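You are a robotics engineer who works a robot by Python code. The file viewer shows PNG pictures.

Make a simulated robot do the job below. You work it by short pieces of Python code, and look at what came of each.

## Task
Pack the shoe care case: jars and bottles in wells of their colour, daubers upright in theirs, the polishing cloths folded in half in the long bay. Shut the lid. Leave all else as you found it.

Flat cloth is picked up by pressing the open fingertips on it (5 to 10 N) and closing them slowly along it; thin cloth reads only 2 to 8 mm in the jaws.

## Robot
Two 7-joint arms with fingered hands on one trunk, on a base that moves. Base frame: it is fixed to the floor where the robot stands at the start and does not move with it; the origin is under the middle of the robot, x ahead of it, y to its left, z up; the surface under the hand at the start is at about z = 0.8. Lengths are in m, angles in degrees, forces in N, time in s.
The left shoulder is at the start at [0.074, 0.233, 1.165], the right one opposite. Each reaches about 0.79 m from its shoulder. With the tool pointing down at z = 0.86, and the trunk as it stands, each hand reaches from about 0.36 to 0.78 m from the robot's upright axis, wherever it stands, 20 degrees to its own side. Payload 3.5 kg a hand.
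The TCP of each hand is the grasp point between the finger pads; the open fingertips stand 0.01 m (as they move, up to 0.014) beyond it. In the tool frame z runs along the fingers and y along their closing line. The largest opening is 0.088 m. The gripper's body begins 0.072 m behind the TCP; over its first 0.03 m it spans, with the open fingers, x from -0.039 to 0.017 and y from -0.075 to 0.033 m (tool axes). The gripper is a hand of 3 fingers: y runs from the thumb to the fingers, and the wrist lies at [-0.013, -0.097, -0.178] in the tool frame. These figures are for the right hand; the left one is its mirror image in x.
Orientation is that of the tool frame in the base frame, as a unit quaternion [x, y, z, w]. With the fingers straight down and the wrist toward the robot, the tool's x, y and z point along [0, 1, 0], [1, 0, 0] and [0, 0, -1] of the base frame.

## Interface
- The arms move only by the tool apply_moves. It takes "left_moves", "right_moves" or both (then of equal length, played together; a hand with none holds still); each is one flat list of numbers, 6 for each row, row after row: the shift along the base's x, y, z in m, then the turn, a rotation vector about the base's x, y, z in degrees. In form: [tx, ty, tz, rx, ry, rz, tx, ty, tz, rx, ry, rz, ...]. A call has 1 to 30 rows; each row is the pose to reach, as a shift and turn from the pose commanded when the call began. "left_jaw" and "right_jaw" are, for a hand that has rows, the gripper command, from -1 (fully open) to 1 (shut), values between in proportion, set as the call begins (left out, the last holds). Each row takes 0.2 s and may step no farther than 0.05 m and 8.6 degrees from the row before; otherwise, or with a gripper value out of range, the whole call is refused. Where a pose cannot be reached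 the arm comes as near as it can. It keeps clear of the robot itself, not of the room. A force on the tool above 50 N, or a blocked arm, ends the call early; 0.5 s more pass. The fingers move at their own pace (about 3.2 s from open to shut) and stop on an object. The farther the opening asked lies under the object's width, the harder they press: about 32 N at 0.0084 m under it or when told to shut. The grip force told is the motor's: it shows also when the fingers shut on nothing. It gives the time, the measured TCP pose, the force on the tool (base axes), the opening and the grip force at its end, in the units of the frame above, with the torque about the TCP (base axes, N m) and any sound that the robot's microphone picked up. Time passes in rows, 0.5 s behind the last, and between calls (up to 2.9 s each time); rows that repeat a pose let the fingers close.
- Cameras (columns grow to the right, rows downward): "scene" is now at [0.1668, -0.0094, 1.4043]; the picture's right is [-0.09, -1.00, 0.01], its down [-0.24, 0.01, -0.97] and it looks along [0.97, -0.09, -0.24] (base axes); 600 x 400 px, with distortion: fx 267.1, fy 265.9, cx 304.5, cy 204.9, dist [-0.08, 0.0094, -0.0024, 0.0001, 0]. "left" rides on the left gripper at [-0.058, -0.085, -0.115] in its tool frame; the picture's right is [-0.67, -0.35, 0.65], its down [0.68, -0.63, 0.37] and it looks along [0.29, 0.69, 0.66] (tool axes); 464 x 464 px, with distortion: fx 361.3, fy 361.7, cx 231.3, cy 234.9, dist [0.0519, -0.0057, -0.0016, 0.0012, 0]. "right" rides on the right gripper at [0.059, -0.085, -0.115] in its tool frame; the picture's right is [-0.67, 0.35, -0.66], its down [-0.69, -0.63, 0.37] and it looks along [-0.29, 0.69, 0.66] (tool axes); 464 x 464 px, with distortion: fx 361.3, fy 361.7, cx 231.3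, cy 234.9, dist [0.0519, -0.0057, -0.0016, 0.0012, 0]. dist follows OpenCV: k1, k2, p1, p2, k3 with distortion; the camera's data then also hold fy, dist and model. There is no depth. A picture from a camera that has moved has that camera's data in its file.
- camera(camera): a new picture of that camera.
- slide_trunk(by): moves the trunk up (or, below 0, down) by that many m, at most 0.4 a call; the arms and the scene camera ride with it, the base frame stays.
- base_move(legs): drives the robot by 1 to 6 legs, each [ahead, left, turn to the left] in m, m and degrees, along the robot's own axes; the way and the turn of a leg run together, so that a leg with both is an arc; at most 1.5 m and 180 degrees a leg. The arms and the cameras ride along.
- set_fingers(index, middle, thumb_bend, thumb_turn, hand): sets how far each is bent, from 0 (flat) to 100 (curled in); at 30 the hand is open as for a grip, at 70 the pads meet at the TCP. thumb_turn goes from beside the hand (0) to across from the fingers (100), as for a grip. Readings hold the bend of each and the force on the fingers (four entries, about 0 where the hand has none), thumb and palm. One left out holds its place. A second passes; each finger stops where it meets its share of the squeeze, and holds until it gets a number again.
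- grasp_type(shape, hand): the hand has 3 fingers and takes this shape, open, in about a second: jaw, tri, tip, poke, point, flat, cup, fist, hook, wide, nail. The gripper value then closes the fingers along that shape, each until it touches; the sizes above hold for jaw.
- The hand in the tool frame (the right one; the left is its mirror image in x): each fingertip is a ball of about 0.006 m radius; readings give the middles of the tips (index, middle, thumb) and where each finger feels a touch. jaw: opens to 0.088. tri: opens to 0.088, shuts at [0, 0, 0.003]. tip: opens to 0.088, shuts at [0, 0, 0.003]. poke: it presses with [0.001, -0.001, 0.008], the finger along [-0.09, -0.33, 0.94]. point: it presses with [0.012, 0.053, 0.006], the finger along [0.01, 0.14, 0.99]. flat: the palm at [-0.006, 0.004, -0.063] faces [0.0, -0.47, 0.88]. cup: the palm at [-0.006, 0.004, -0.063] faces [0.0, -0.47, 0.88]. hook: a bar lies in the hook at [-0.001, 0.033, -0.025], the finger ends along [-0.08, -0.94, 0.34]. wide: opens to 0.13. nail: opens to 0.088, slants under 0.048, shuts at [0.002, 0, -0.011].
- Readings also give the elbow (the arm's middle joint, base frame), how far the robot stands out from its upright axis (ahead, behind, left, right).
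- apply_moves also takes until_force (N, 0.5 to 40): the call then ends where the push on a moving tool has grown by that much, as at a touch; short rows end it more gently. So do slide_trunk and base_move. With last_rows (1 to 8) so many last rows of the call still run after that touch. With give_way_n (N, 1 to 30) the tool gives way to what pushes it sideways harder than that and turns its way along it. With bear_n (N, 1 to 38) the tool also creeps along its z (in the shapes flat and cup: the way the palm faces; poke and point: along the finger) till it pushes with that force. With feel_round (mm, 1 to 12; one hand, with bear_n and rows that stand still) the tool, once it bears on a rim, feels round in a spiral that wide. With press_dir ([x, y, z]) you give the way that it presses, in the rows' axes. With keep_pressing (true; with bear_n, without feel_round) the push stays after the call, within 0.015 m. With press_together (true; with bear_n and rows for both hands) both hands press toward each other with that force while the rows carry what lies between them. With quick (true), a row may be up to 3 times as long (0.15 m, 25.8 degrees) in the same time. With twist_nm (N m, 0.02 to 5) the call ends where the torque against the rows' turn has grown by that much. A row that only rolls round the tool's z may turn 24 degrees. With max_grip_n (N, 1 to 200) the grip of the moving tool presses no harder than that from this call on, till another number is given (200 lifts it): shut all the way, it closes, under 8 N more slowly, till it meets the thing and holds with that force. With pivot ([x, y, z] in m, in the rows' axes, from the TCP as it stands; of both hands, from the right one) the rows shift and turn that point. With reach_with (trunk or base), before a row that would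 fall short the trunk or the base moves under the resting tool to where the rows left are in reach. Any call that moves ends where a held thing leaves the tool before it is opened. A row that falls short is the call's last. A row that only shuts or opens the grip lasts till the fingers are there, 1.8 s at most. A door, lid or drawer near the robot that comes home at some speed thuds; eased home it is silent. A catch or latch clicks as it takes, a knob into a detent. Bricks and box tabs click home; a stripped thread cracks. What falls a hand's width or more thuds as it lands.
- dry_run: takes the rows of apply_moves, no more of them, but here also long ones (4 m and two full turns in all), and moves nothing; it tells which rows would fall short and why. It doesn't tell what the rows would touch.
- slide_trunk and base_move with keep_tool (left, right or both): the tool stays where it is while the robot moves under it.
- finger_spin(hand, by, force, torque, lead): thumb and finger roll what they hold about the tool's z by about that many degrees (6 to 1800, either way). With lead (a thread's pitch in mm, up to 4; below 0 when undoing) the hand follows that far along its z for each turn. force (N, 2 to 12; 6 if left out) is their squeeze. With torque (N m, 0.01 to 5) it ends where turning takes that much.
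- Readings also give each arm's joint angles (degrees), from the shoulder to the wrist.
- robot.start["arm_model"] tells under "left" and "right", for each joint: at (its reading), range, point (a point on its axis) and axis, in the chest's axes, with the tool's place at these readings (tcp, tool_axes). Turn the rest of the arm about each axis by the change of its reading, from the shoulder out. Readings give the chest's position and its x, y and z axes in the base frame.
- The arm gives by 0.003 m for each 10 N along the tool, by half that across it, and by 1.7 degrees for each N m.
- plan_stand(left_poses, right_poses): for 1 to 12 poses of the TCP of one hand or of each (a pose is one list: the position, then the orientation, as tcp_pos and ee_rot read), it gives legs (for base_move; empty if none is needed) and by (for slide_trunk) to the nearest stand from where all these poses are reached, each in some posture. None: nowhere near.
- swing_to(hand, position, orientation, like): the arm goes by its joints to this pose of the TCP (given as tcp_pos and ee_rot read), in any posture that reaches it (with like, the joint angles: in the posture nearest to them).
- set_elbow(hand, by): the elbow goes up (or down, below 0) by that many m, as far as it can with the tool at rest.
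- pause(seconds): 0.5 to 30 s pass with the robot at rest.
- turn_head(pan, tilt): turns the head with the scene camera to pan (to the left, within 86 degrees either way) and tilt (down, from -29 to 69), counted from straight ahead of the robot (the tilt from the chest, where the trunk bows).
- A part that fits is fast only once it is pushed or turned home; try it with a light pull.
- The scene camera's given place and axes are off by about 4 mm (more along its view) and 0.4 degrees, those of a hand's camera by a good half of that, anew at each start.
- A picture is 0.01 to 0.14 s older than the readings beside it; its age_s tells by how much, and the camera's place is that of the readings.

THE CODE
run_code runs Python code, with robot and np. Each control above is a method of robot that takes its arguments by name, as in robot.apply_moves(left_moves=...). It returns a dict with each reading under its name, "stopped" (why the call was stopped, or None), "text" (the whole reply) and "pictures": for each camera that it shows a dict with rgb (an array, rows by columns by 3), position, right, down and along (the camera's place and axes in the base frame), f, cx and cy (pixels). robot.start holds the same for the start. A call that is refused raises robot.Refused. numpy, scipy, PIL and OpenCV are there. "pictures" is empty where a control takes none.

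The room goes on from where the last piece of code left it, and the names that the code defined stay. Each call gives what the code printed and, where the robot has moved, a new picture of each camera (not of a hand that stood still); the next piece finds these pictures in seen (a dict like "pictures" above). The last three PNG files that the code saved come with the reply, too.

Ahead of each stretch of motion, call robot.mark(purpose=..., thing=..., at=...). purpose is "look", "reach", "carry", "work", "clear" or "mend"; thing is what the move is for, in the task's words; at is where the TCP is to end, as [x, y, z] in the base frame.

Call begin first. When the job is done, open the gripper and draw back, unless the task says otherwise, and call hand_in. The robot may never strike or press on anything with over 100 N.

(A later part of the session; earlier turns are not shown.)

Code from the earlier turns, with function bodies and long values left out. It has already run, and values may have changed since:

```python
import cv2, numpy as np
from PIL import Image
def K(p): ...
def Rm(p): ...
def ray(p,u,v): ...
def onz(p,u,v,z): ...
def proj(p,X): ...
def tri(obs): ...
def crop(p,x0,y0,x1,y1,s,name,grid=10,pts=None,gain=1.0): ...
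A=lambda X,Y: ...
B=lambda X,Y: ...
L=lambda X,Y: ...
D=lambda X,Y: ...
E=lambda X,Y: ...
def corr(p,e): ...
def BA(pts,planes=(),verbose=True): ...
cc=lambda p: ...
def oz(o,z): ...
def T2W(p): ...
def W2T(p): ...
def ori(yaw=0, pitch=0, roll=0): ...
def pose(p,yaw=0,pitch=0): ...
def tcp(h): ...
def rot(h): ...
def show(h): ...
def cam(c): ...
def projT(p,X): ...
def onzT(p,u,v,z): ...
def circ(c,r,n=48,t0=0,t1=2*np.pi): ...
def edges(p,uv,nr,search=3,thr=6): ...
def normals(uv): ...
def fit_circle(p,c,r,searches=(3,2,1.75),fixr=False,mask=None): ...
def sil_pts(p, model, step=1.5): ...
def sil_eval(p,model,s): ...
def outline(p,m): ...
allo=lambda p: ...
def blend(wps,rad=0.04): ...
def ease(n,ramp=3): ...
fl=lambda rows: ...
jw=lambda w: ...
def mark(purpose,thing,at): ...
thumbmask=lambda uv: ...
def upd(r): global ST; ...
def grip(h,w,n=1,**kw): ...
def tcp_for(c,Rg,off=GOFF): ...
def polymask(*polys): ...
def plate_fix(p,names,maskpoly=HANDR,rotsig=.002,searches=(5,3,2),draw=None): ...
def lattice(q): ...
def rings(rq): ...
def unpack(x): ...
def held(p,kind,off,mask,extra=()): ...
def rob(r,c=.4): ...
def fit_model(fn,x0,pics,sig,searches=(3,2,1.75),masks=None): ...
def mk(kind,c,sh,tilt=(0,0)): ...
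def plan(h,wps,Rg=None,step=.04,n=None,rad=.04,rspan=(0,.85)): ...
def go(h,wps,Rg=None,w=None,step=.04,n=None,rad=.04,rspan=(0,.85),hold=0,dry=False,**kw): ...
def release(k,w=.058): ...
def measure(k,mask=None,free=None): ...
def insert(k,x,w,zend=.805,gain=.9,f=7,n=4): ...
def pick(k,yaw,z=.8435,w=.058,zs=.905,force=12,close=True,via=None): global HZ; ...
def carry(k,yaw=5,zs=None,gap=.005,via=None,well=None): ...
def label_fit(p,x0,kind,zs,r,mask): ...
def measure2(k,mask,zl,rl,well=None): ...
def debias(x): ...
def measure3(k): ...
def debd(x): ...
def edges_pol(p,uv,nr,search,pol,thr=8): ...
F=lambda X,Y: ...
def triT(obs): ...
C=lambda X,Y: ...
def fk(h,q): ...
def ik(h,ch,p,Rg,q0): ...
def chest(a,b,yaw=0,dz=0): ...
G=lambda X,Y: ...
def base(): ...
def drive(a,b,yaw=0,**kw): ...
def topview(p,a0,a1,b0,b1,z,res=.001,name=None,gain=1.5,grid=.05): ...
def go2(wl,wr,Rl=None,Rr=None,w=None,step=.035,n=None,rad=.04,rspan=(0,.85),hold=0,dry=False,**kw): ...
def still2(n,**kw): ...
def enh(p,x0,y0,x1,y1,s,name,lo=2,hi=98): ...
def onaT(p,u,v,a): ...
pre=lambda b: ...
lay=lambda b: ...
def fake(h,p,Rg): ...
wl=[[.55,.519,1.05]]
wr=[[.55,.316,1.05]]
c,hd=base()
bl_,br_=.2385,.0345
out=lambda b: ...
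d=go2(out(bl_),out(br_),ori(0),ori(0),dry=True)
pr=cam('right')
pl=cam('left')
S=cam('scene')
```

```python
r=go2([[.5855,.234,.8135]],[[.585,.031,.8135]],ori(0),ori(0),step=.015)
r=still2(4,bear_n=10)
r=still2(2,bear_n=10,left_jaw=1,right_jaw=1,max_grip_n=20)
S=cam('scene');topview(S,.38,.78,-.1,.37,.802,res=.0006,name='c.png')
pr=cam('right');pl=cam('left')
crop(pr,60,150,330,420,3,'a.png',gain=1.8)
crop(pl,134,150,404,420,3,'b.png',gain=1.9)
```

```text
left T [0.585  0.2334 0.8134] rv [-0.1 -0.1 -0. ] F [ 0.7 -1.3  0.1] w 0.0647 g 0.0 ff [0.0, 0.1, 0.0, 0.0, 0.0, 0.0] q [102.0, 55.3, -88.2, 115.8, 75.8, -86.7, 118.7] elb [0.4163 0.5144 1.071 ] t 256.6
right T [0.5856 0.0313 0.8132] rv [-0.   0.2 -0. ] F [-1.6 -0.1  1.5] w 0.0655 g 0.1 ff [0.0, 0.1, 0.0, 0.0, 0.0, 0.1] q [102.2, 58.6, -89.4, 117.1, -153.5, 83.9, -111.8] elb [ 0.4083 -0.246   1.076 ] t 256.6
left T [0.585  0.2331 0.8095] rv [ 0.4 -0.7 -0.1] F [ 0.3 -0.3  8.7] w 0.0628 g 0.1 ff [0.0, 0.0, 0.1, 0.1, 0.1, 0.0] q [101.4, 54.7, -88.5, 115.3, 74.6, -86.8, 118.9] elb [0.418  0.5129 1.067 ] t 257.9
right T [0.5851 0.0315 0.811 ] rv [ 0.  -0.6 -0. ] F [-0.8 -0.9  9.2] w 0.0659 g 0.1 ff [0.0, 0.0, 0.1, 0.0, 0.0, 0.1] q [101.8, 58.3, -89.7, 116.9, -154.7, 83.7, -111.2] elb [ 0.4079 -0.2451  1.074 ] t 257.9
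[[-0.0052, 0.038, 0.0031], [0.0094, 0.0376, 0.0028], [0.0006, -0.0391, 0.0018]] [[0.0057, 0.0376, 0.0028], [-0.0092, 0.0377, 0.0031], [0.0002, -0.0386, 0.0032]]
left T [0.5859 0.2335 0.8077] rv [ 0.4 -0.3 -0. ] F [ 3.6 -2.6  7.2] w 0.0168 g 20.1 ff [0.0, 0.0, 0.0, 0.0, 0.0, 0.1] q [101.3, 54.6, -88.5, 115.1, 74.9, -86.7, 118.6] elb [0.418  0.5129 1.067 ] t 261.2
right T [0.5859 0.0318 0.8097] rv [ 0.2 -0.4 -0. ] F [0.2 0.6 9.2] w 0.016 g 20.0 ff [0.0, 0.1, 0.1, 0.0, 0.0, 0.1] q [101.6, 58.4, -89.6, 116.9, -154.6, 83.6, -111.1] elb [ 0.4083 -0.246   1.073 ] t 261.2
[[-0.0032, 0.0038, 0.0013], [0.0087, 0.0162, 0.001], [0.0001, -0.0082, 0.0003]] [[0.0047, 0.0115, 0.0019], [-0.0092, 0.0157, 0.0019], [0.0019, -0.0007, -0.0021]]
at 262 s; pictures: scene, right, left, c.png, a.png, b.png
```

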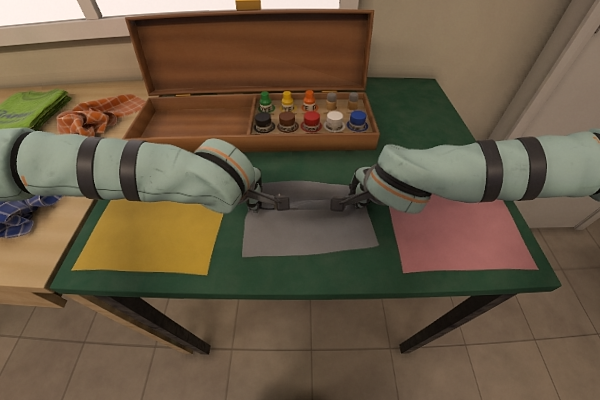

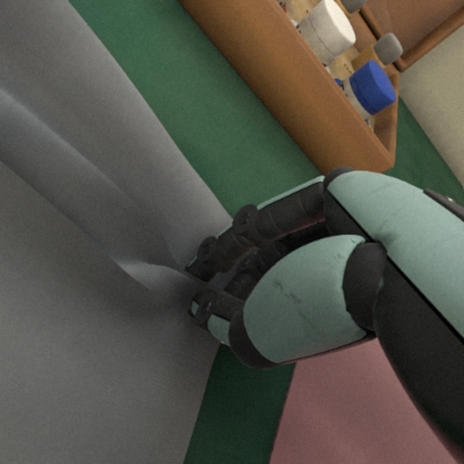

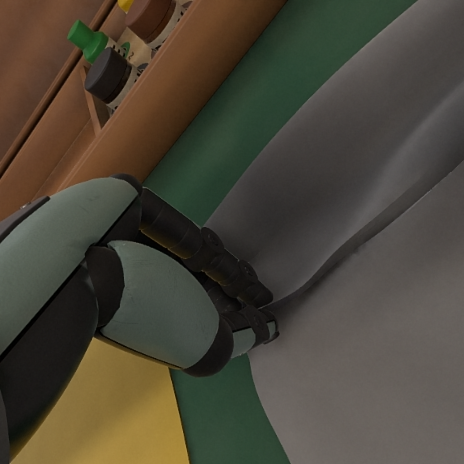

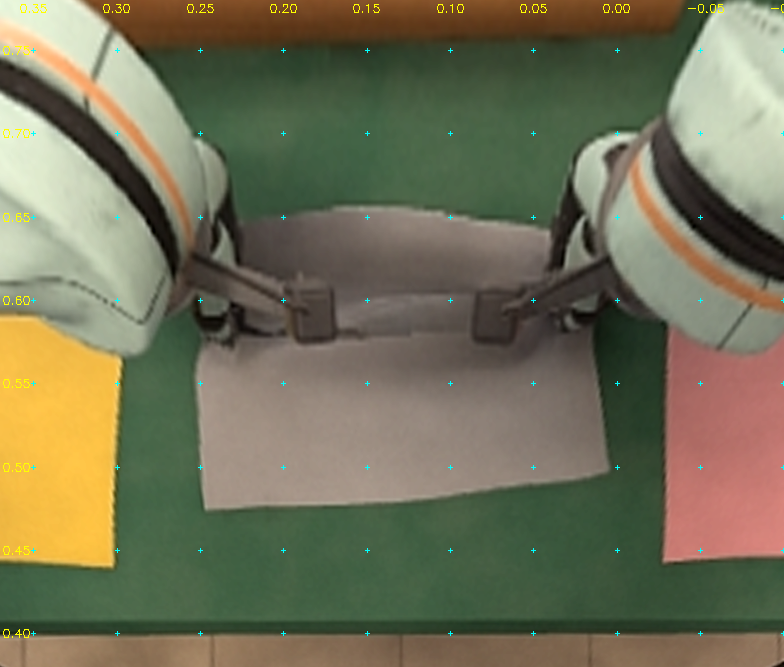

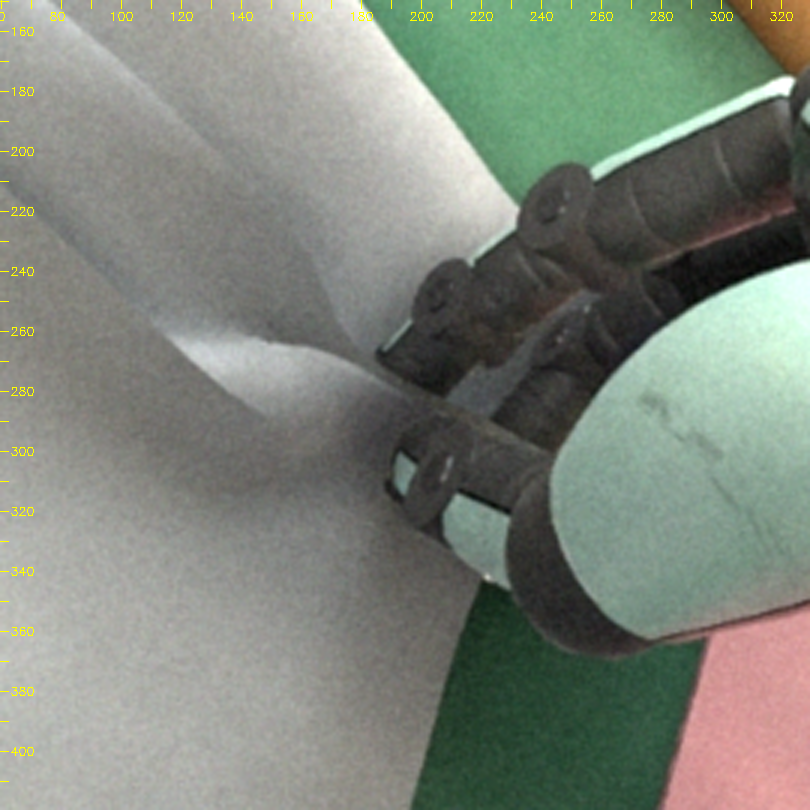

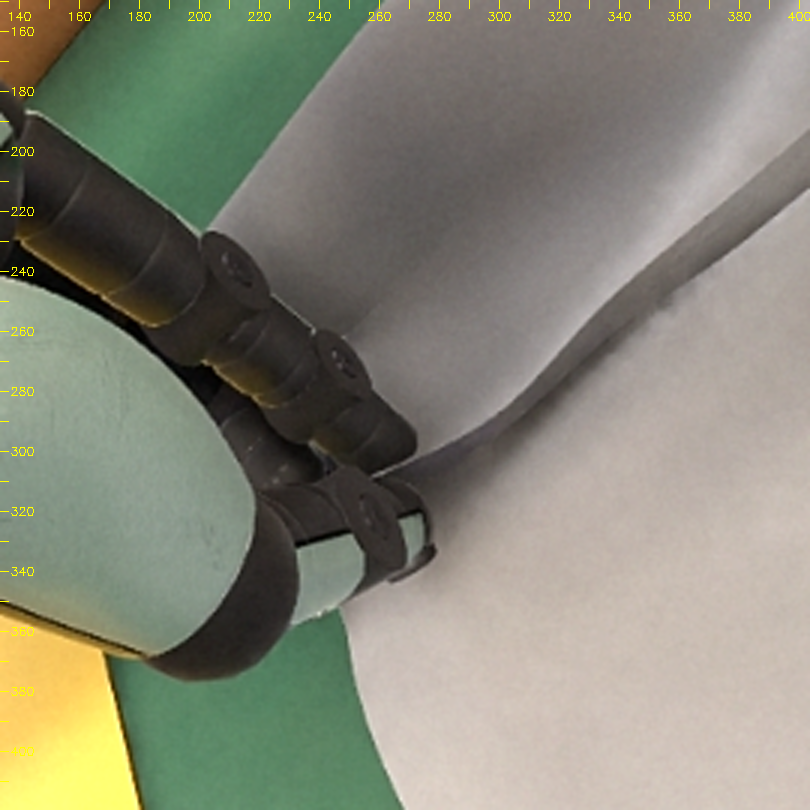

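```python
mark('carry','grey polishing cloth',[.585,.031,.965])
r=go2([[.585,.235,.965]],[[.585,.030,.965]],ori(0),ori(0),step=.016)
print(r['left_fingertips'],r['right_fingertips'])
S=cam('scene');pr=cam('right');pl=cam('left')
crop(S,210,110,410,230,6,'a.png',gain=2.2)
crop(pl,200,60,464,420,3,'b.png',gain=2)
crop(pr,0,60,280,420,3,'c.png',gain=2)
```

```text
left T [0.5843 0.2349 0.962 ] rv [-0.2  0.1 -0. ] F [-1.1 -4.9 -0.3] w 0.0 g 20.0 ff [0.0, 0.1, 0.0, 0.0, 0.1, 0.0] q [118.2, 61.6, -80.9, 114.1, 101.2, -94.7, 110.7] elb [0.3923 0.5212 1.153 ] t 265.2
right T [0.5841 0.0298 0.9613] rv [ 0.  0. -0.] F [-2.6  4.3 -1.6] w 0.0035 g 19.8 ff [0.1, 0.0, 0.1, 0.1, 0.0, 0.0] q [118.7, 65.0, -82.6, 115.7, -134.4, 92.3, -126.7] elb [ 0.3816 -0.252   1.156 ] t 265.2
[[-0.0059, 0.0017, 0.0026], [0.009, 0.0043, 0.0001], [-0.0005, -0.0061, 0.0024]] [[0.007, 0.0036, 0.0031], [-0.0102, 0.0132, 0.0031], [-0.004, 0.0025, -0.0015]]
at 266 s; pictures: scene, right, left, a.png, b.png, c.png
```

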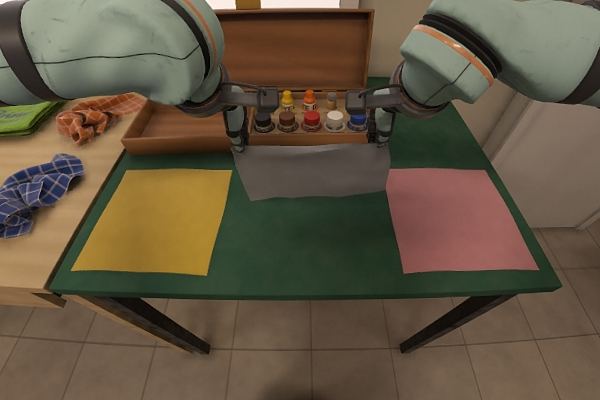

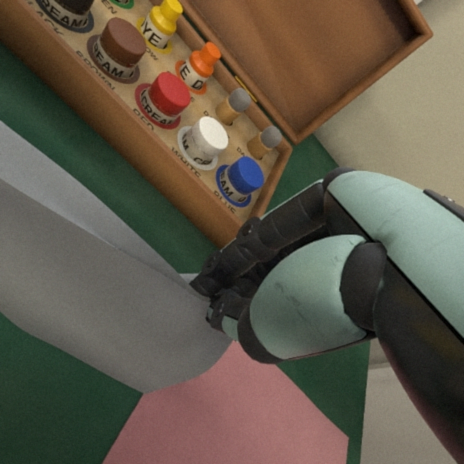

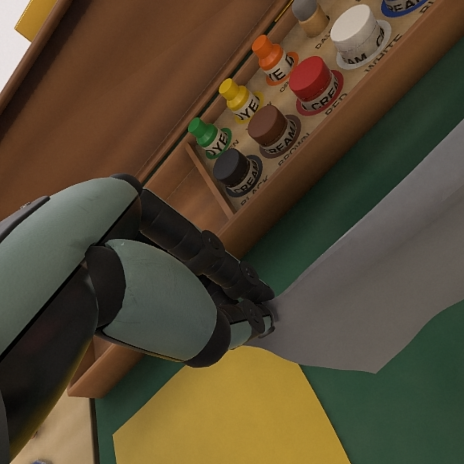

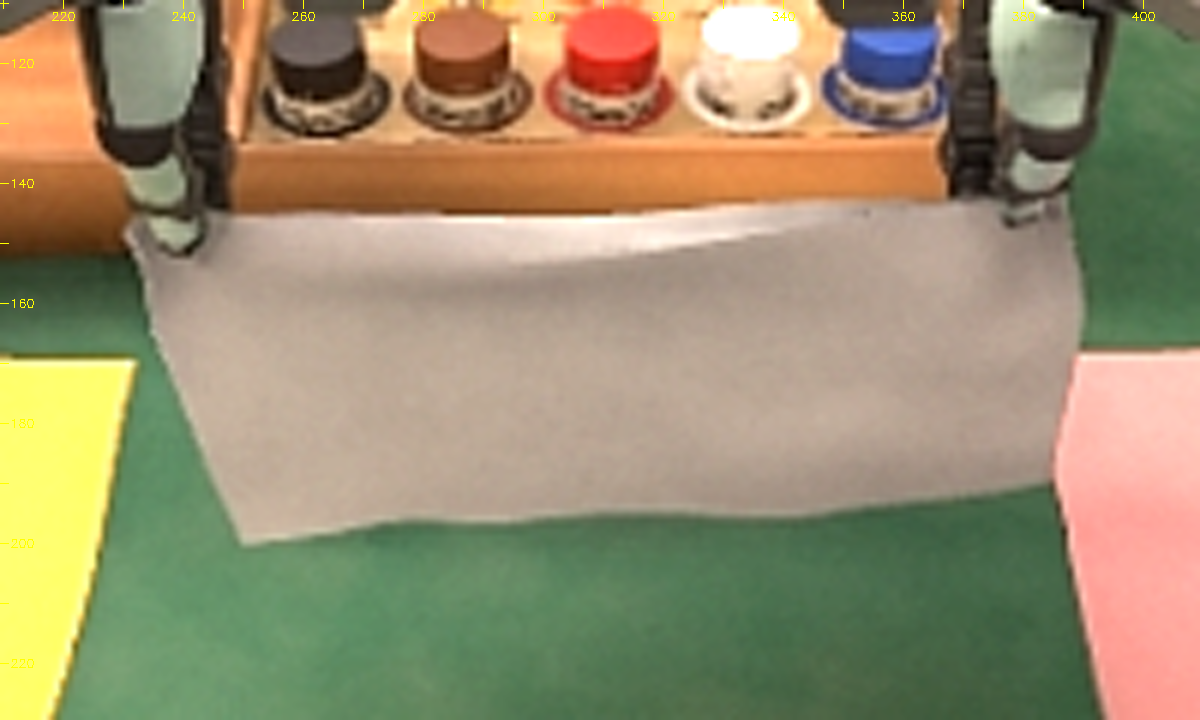

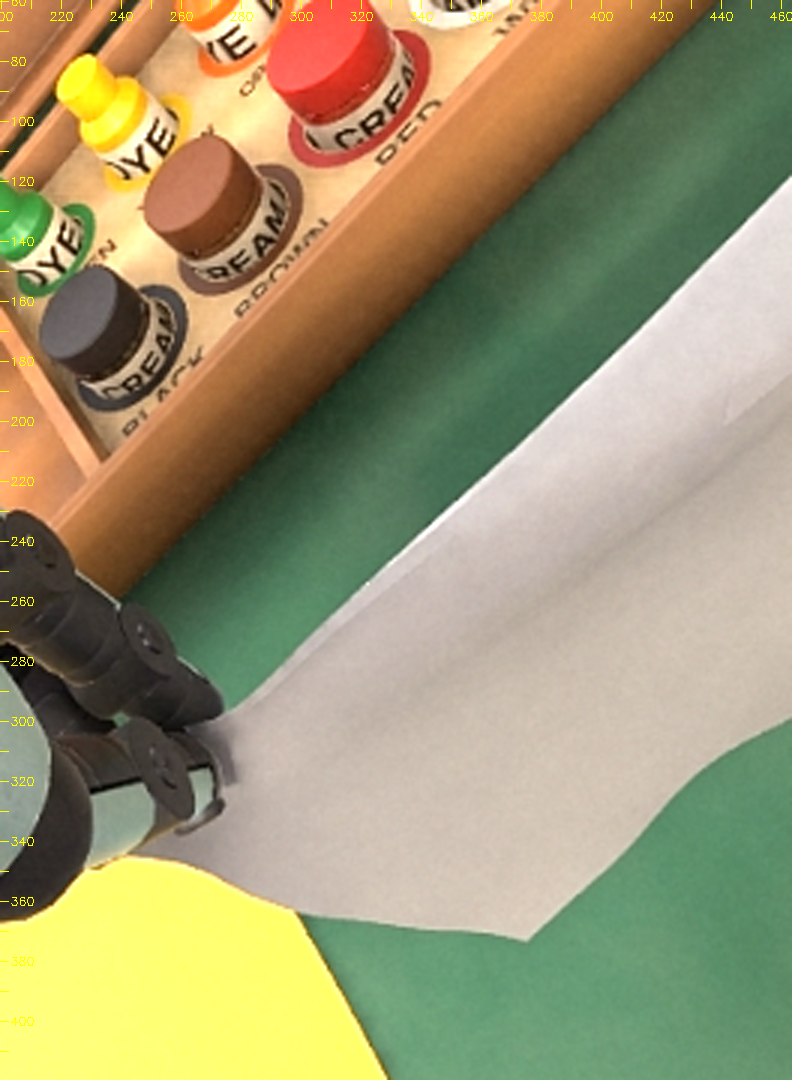

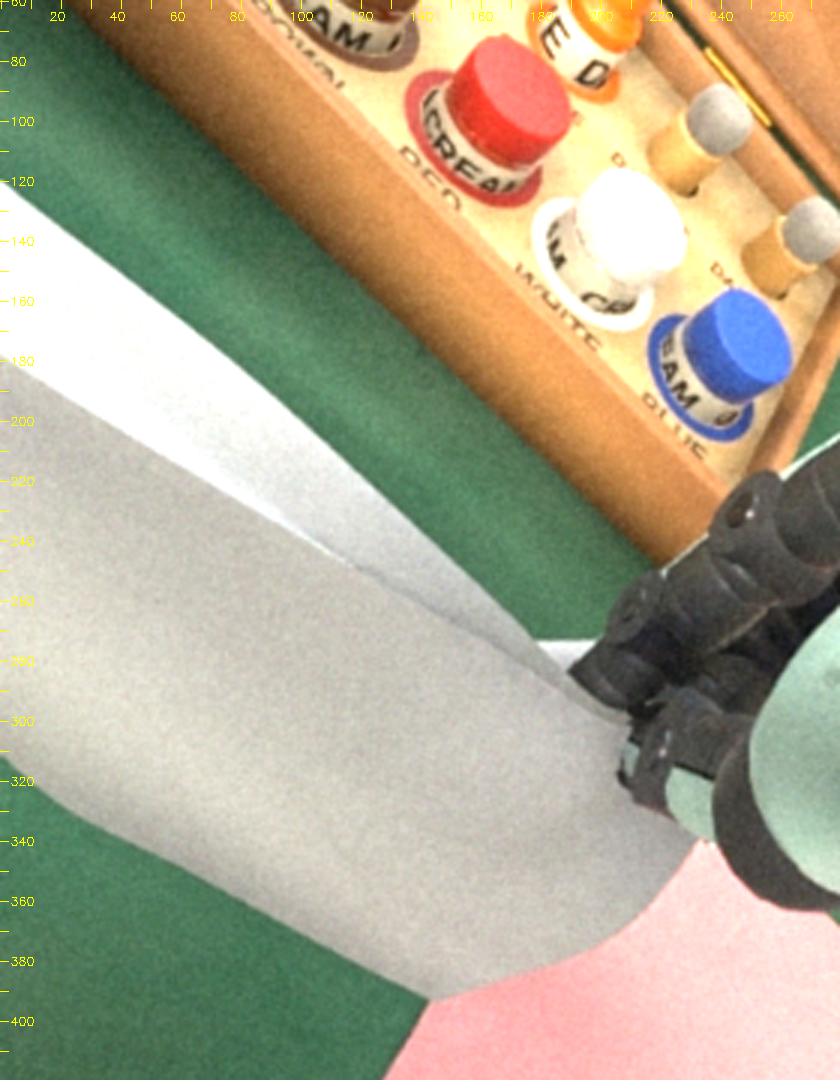

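```python
print('NL',triT([(S,249.8,200.3),(pl,375.3,373)]));print('NR',triT([(S,385,189.7),(pr,143,392.5)]))
r=go2([[.585,.2325,.965]],[[.585,.032,.965]],ori(0),ori(0),n=2)
S=cam('scene');pr=cam('right');pl=cam('left')
crop(S,210,110,410,230,6,'a.png',gain=2.2)
enh(pr,60,180,280,420,4,'c.png',5,99)
```

```text
NL (array([0.567 , 0.2366, 0.8445]), [array([0.3, 0.1]), array([-0.9,  0.5])])
NR (array([ 0.5727, -0.0035,  0.8668]), [array([-0.6,  0.2]), array([1.7, 0.9])])
left T [0.5853 0.2326 0.9646] rv [-0.1  0.1 -0. ] F [-0.6 -1.1 -1.1] w 0.0 g 20.1 ff [0.0, 0.0, 0.0, 0.1, 0.0, 0.1] q [118.6, 61.1, -80.9, 113.5, 101.6, -95.0, 110.6] elb [0.3933 0.5184 1.154 ] t 266.8
right T [0.5852 0.0317 0.9641] rv [ 0.  0. -0.] F [-0.6  1.2 -1.9] w 0.0035 g 20.0 ff [0.1, 0.0, 0.1, 0.1, 0.0, 0.0] q [119.1, 64.6, -82.5, 115.1, -134.1, 92.5, -127.0] elb [ 0.3832 -0.2503  1.157 ] t 266.8
at 267 s; pictures: scene, a.png, c.png
```

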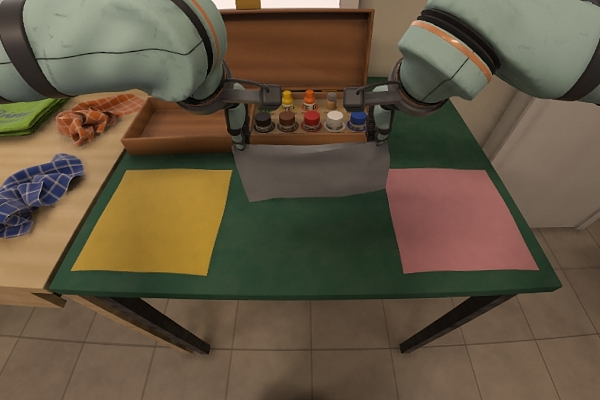

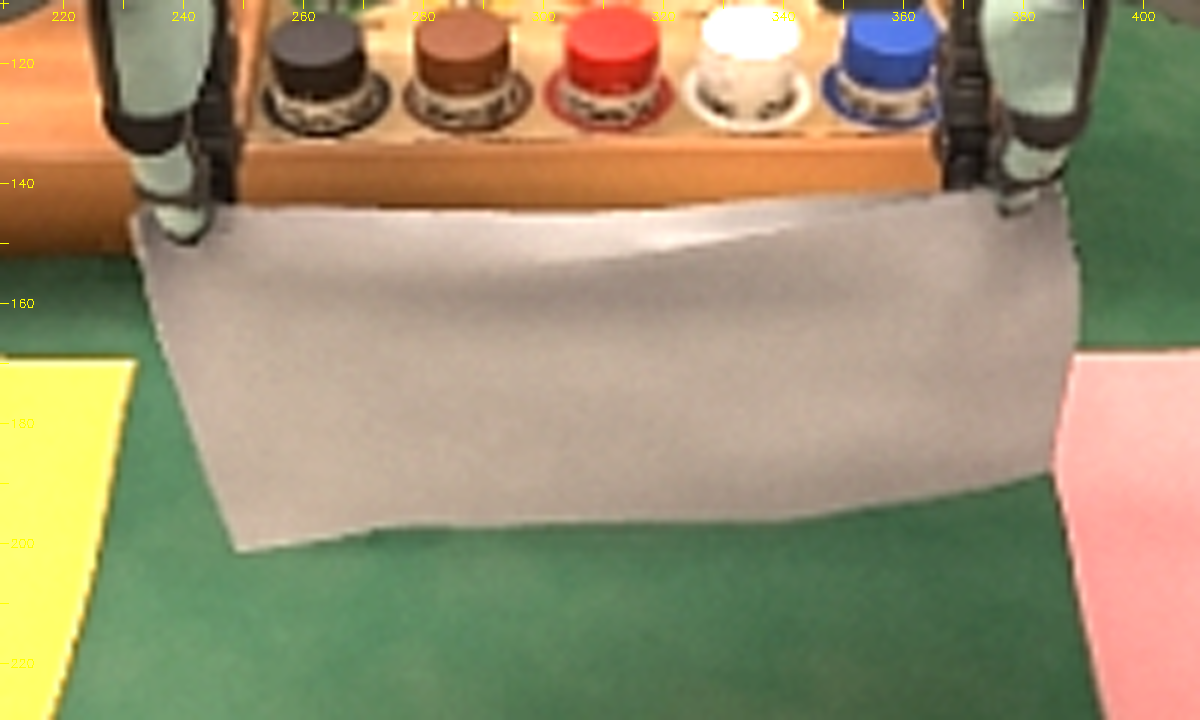

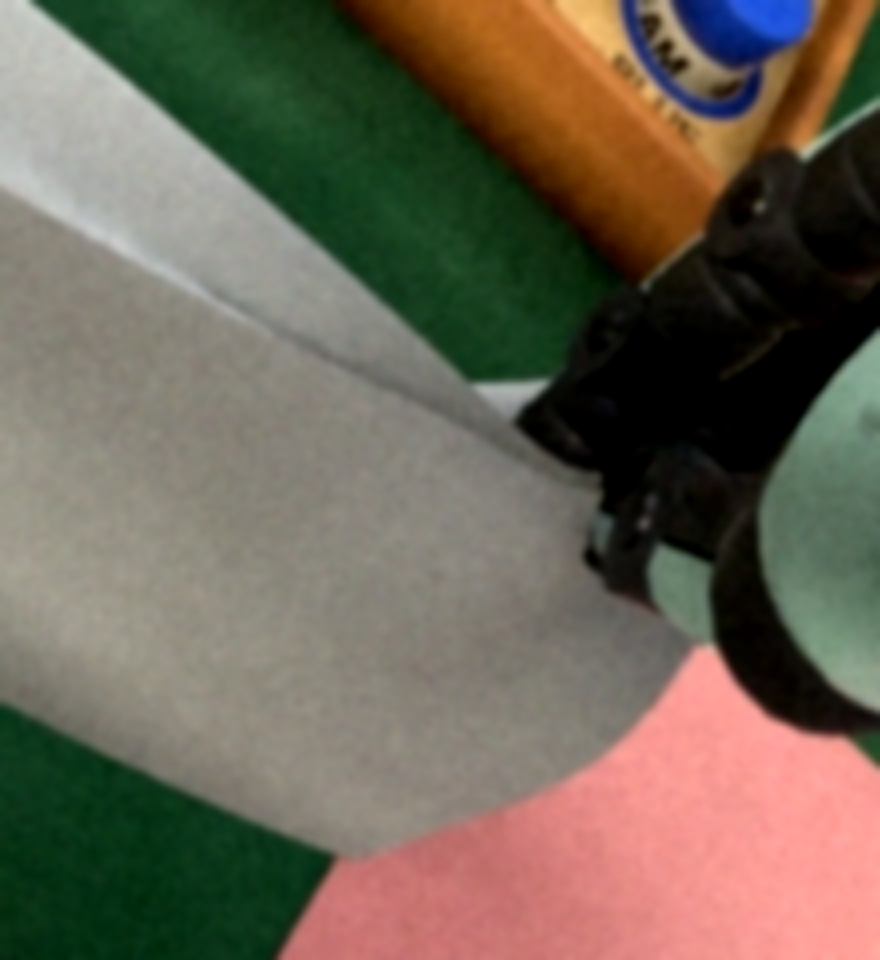

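```python
mark('mend','grey polishing cloth (check the far half on the table)',[.555,.032,.82])
out=lambda b:[[.665,b,.955],[.675,b,.912],[.645,b,.88],[.60,b,.845],[.56,b,.822]]
r=go2(out(.2325),out(.032),ori(0,5),ori(0,5),step=.018,rad=.02)
S=cam('scene');pr=cam('right');pl=cam('left')
topview(S,.45,.75,-.08,.33,.804,res=.0005,name='a.png')
```

```text
left T [0.5596 0.2325 0.8227] rv [-0.1 -4.6 -0.1] F [ 0.7 -1.8  2. ] w 0.0 g 19.4 ff [0.0, 0.1, 0.0, 0.0, 0.1, 0.0] q [101.5, 56.5, -87.9, 124.2, 72.4, -93.6, 127.9] elb [0.4129 0.5205 1.071 ] t 271.1
right T [0.5596 0.0325 0.8224] rv [-0.  -4.7  0.1] F [ 0.1 -0.1 -2. ] w 0.0035 g 19.8 ff [0.0, 0.1, 0.0, 0.0, 0.1, 0.0] q [104.2, 60.0, -92.2, 125.8, -162.1, 89.0, -105.3] elb [ 0.4043 -0.2497  1.086 ] t 271.1
at 271 s; pictures: scene, right, left, a.png
```

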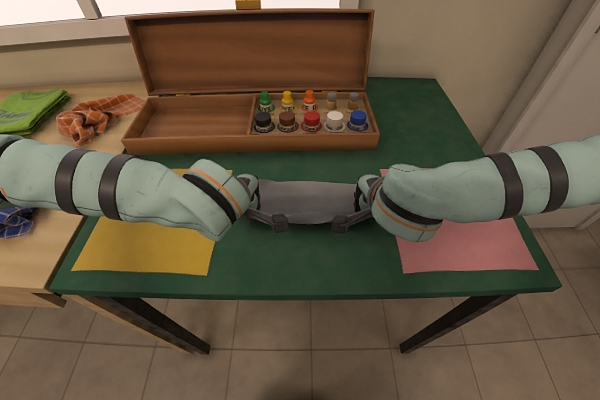

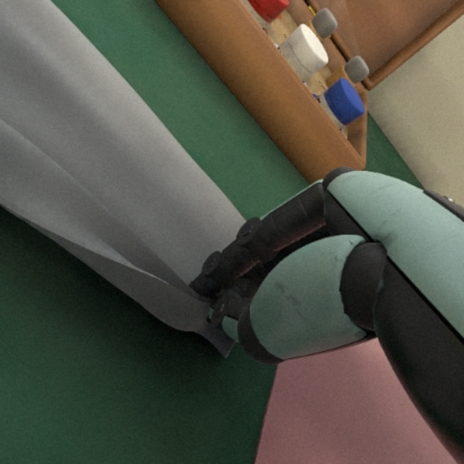

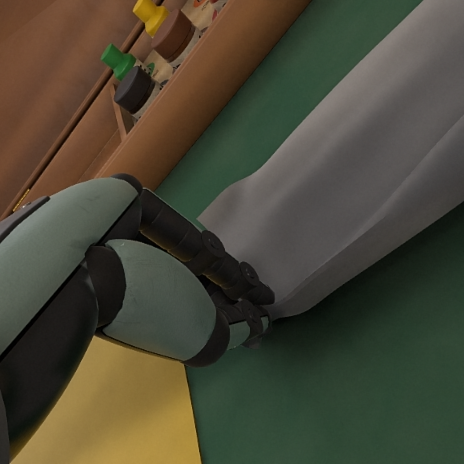

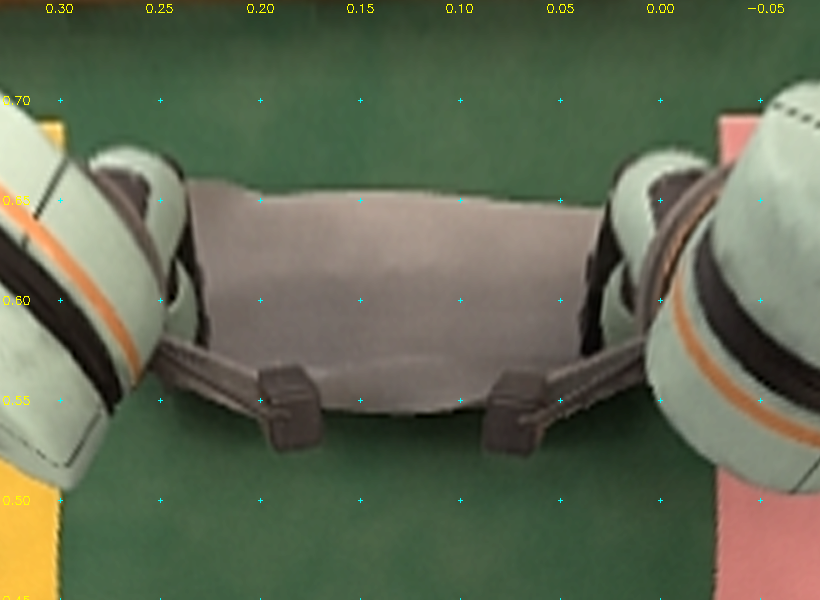

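```python
def enh2(p,x0,y0,x1,y1,s,name,lo,hi,n=6,c=None):
    im=np.mean([cam(p['cam'])['rgb'].astype(float) for i in range(n)],0)[y0:y1,x0:x1]
    im=np.clip((im-lo)/(hi-lo)*255,0,255).astype(np.uint8);Image.fromarray(cv2.resize(im,None,fx=s,fy=s,interpolation=cv2.INTER_CUBIC)).save(name)
enh2(pl,170,0,464,370,3,'a.png',30,135,n=3)
enh2(pr,0,0,294,380,3,'b.png',30,150,n=3)
```

```text
at 271 s; pictures: a.png, b.png
```

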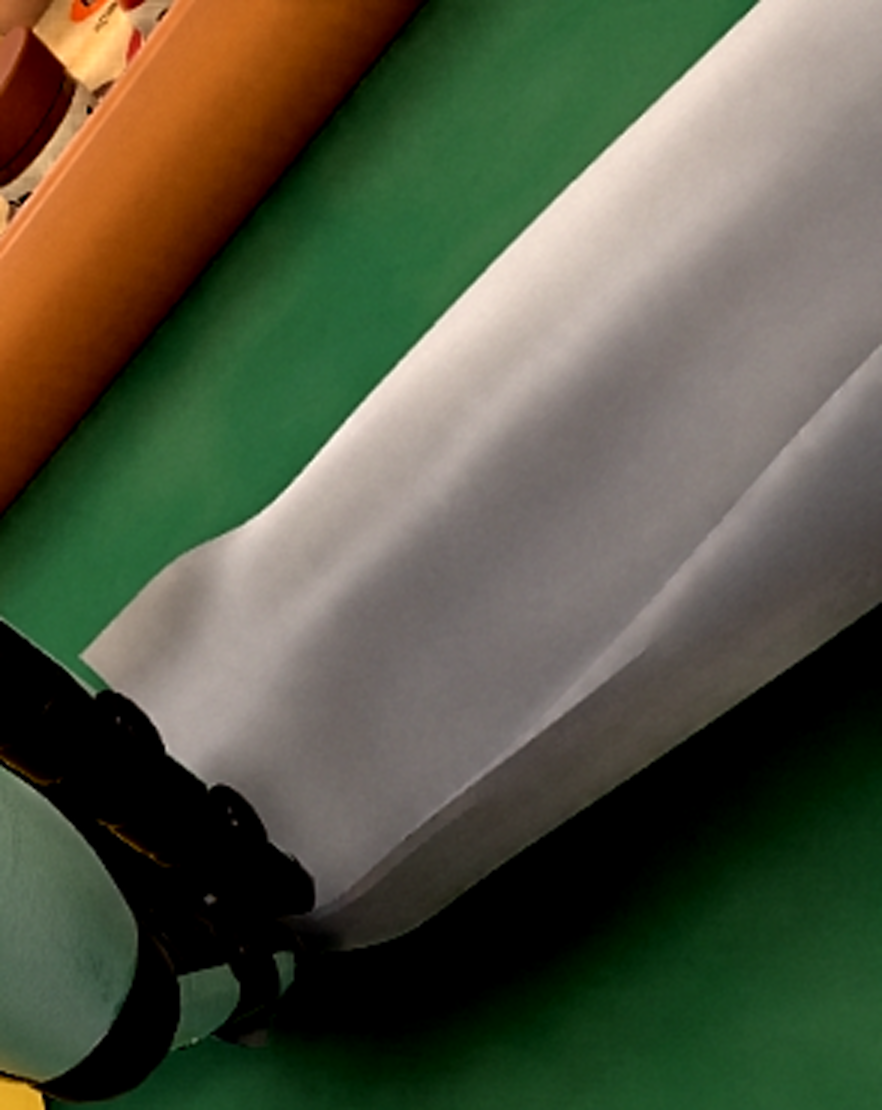

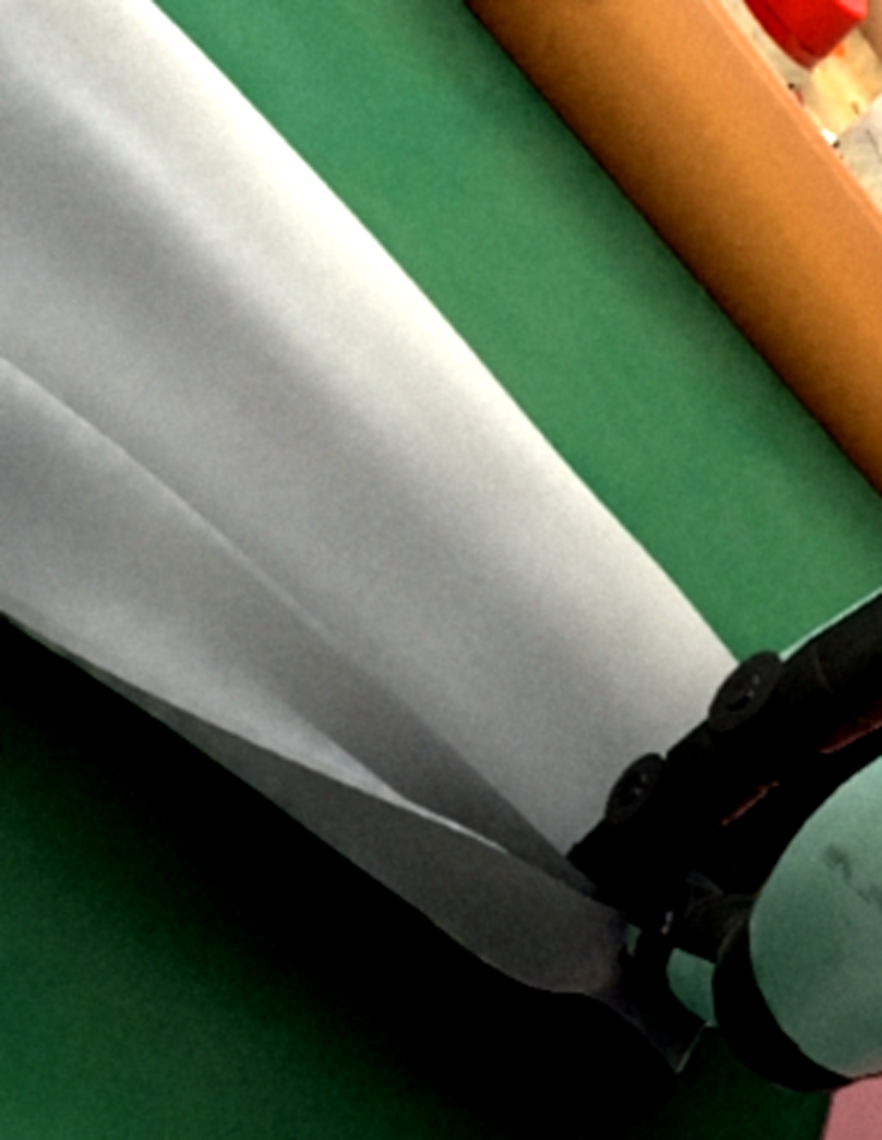

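```python
mark('carry','grey polishing cloth',[.823,.316,.83])
r=go2([[.585,.2325,.88],[.59,.2325,.975]],[[.585,.032,.87],[.59,.033,.955]],ori(0,6),ori(0,6),step=.02)
c,hd=base()
r=drive(.125,c[1]+(.416-.131))
S=cam('scene');pr=cam('right');pl=cam('left')
crop(S,200,120,420,250,6,'a.png',gain=2.2)
```

```text
left T [0.5903 0.2327 0.9744] rv [ 0.2 -6.1  0. ] F [ 0.3 -3.5  0.6] w 0.0 g 19.6 ff [0.1, 0.0, 0.0, 0.0, 0.0, 0.0] q [118.5, 61.7, -80.3, 116.6, 95.6, -96.1, 114.2] elb [0.3923 0.5212 1.154 ] t 273.6
right T [0.5904 0.0327 0.9547] rv [ 0.1 -5.9  0. ] F [-1.7  1.8 -1.3] w 0.0035 g 20.0 ff [0.1, 0.0, 0.0, 0.0, 0.1, 0.0] q [118.2, 64.9, -84.3, 119.1, -142.0, 90.7, -120.9] elb [ 0.3829 -0.2525  1.152 ] t 273.6
base (array([0.1223, 0.4226]), np.float64(0.06573932522968207)) [0.2656, 0.3507, -21.2]
left T [0.684  0.5154 0.9743] rv [ 0.2 -6.2  0. ] F [ 1.  -2.5  0.8] w 0.0 g 19.8 ff [0.1, 0.0, 0.0, 0.0, 0.0, 0.0] q [118.5, 61.7, -80.3, 116.6, 95.6, -96.1, 114.2] elb [0.485  0.8042 1.154 ] t 276.6
right T [0.6843 0.3156 0.9547] rv [ 0.1 -5.9  0.2] F [-1.   2.8  0.1] w 0.0035 g 19.7 ff [0.0, 0.2, 0.2, 0.0, 0.0, 0.1] q [118.2, 64.9, -84.4, 119.1, -142.1, 90.8, -120.8] elb [0.4779 0.0303 1.152 ] t 276.6
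at 277 s; pictures: scene, right, left, a.png
```

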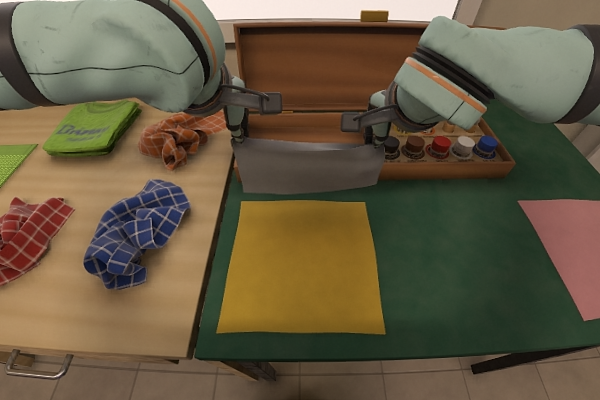

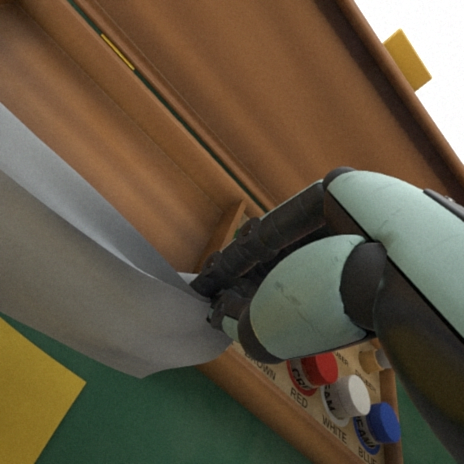

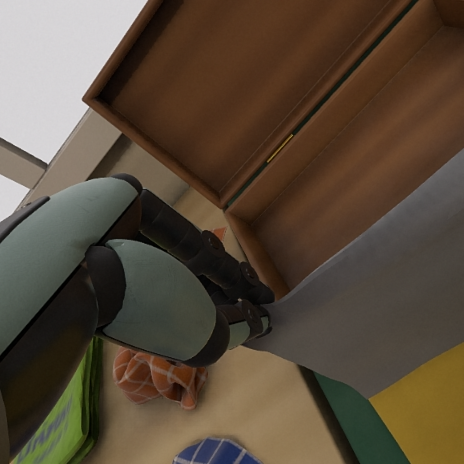

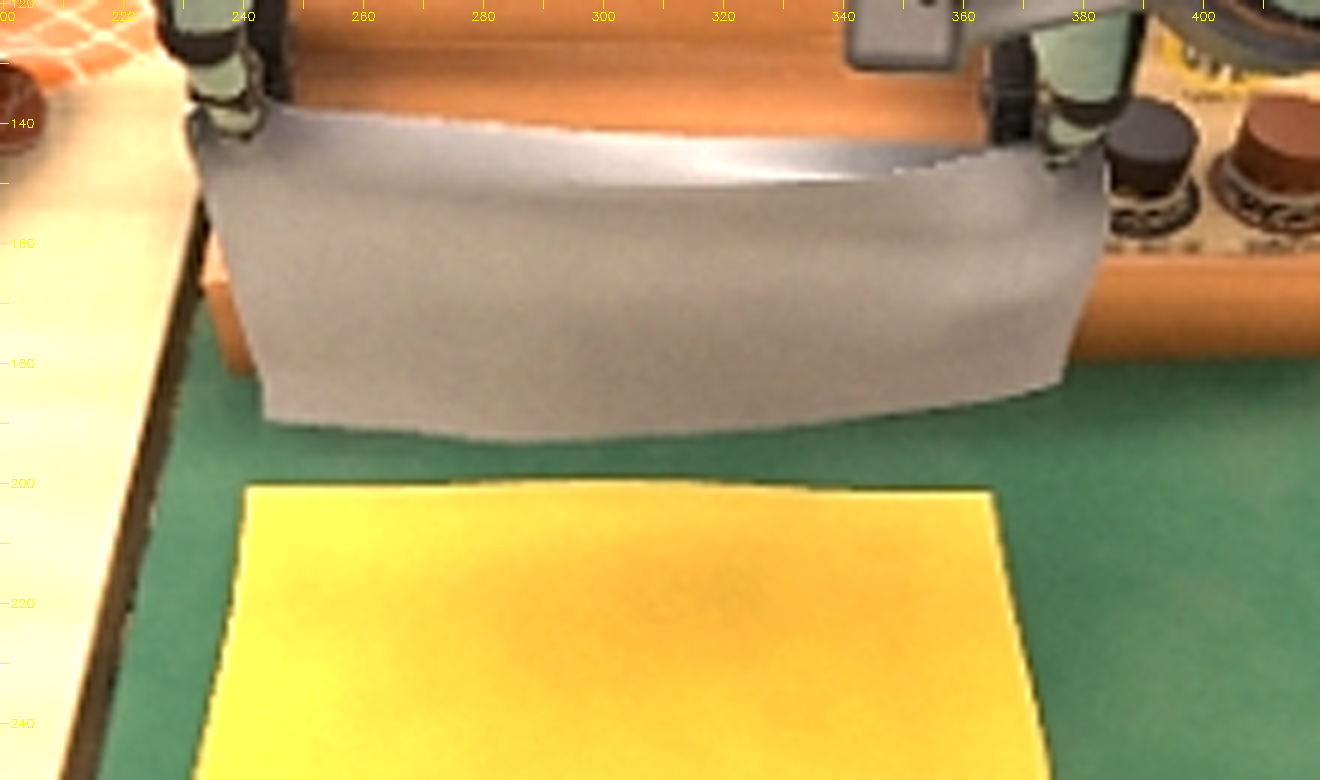

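```python
print('NL',triT([(S,243.5,189.3),(pl,368,399)]));print('NR',triT([(S,376,182.8),(pr,141,378)]))
BL,BR=.519,.3195
wl=[[.73,BL,.995],[.905,BL,.99],[.917,BL,.935]];wr=[[.73,BR,.975],[.905,BR,.97],[.921,BR,.913]]
d=go2(wl,wr,ori(0,10),ori(0,10),dry=True);print(d[:100]);assert 'every row' in d
r=go2(wl,wr,ori(0,10),ori(0,10),step=.022,rad=.03)
S=cam('scene');crop(S,220,60,400,190,6,'a.png',gain=2.0)
```

```text
NL (array([0.6654, 0.5266, 0.8689]), [array([0.6, 0.2]), array([-1.8,  0.8])])
NR (array([0.687 , 0.2903, 0.863 ]), [array([-0.1,  0.1]), array([0.4, 0.2])])
every row is in reach
left fingertips at the last pose, as now bent (base frame): [[1.041, 0.15, 0.9
left T [0.9182 0.5187 0.9345] rv [ 0.1 -9.8 -0.1] F [ 0.3 -1.3  0.8] w 0.0 g 19.9 ff [0.0, 0.0, 0.0, 0.0, 0.0, 0.0] q [107.9, 33.6, -73.7, 48.3, 80.2, -68.2, 64.8] elb [0.5433 0.6831 1.076 ] t 280.8
right T [0.922  0.32   0.9125] rv [  0.  -10.1  -0.2] F [-0.4  0.1  1.1] w 0.0035 g 20.1 ff [0.0, 0.1, 0.0, 0.0, 0.0, 0.1] q [108.7, 34.9, -82.3, 48.8, -130.4, 61.7, -147.7] elb [0.543  0.1592 1.078 ] t 280.8
at 281 s; pictures: scene, right, left, a.png
```

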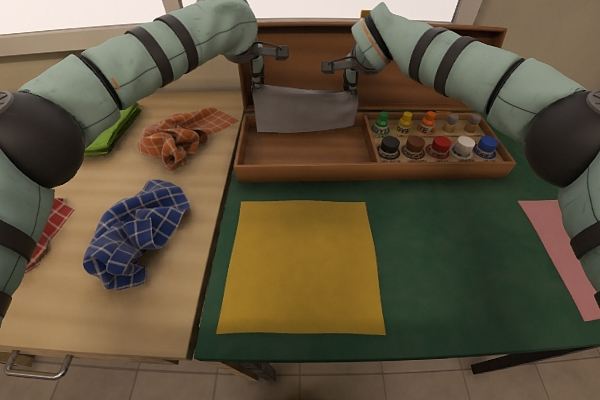

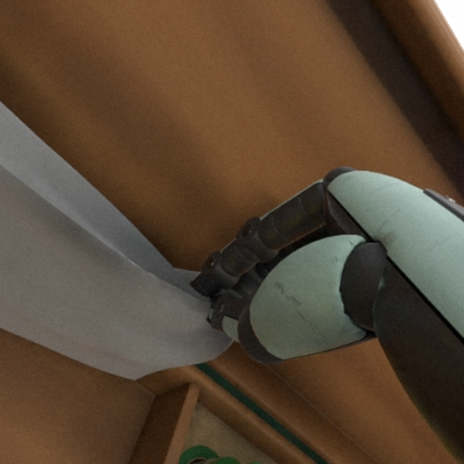

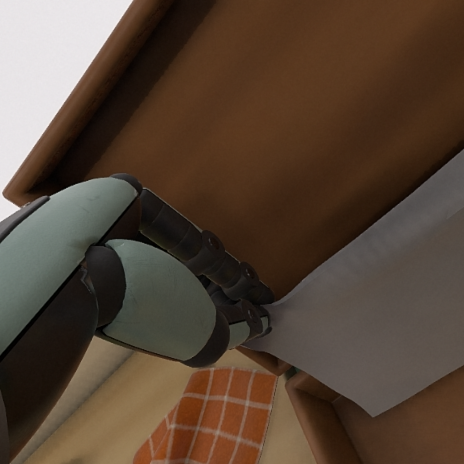

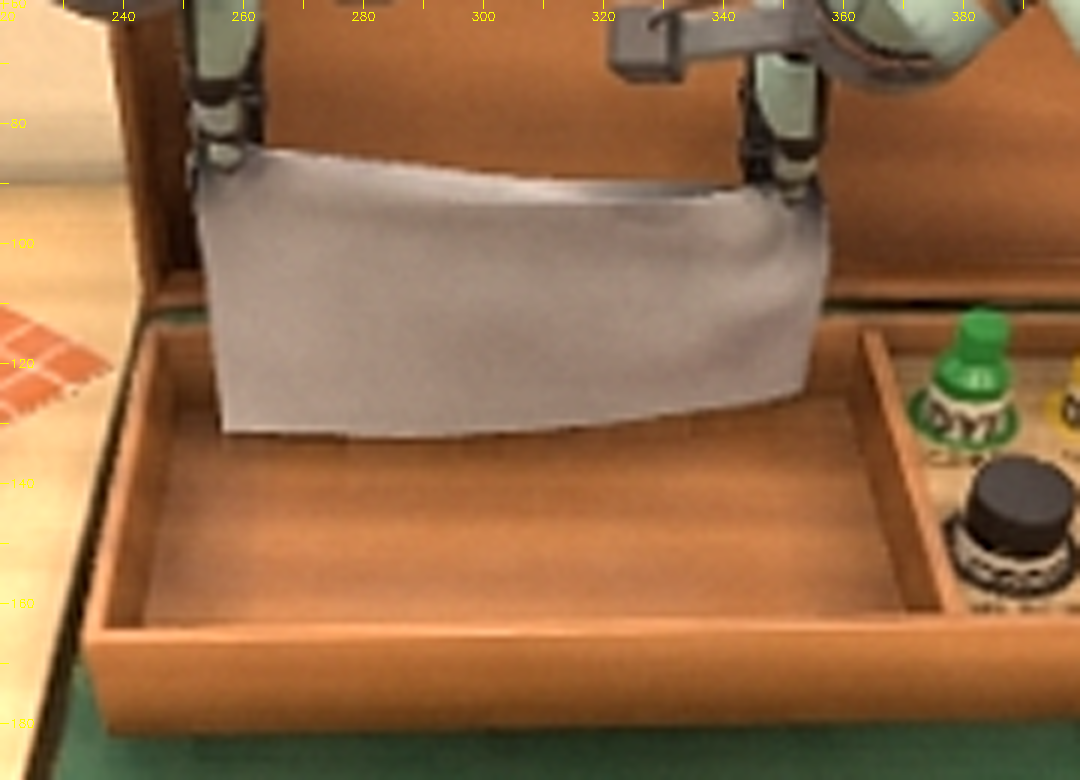

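```python
wl=[[.905,BL,.914],[.88,BL,.893],[.845,BL,.863],[.803,BL,.828]];wr=[[.909,BR,.897],[.886,BR,.879],[.855,BR,.855],[.818,BR,.828]]
r=go2(wl,wr,ori(0,3),ori(0,3),step=.011,rad=.02,rspan=(.4,1))
S=cam('scene');crop(S,220,80,400,200,6,'c.png',gain=2.0)
enh2(seen['left']|{'cam':'left'},170,0,464,400,2,'a.png',20,135,n=2)
enh2(seen['right']|{'cam':'right'},0,0,294,400,2,'b.png',20,150,n=2)
```

```text
left T [0.802  0.5188 0.8285] rv [-0.  -3.3  0.1] F [ 0.1 -1.9  2.2] w 0.0 g 20.2 ff [0.0, 0.0, 0.1, 0.0, 0.1, 0.1] q [99.9, 47.2, -82.4, 86.6, 74.6, -74.6, 94.3] elb [0.5264 0.7633 1.052 ] t 284.8
right T [0.8171 0.3191 0.8289] rv [-0.2 -3.1  0.1] F [-0.6  3.5  0.5] w 0.0035 g 19.8 ff [0.1, 0.0, 0.1, 0.1, 0.0, 0.0] q [102.5, 47.1, -86.5, 82.7, -142.1, 69.8, -127.8] elb [0.5281 0.0892 1.063 ] t 284.8
at 285 s; pictures: scene, right, left, c.png, a.png, b.png
```

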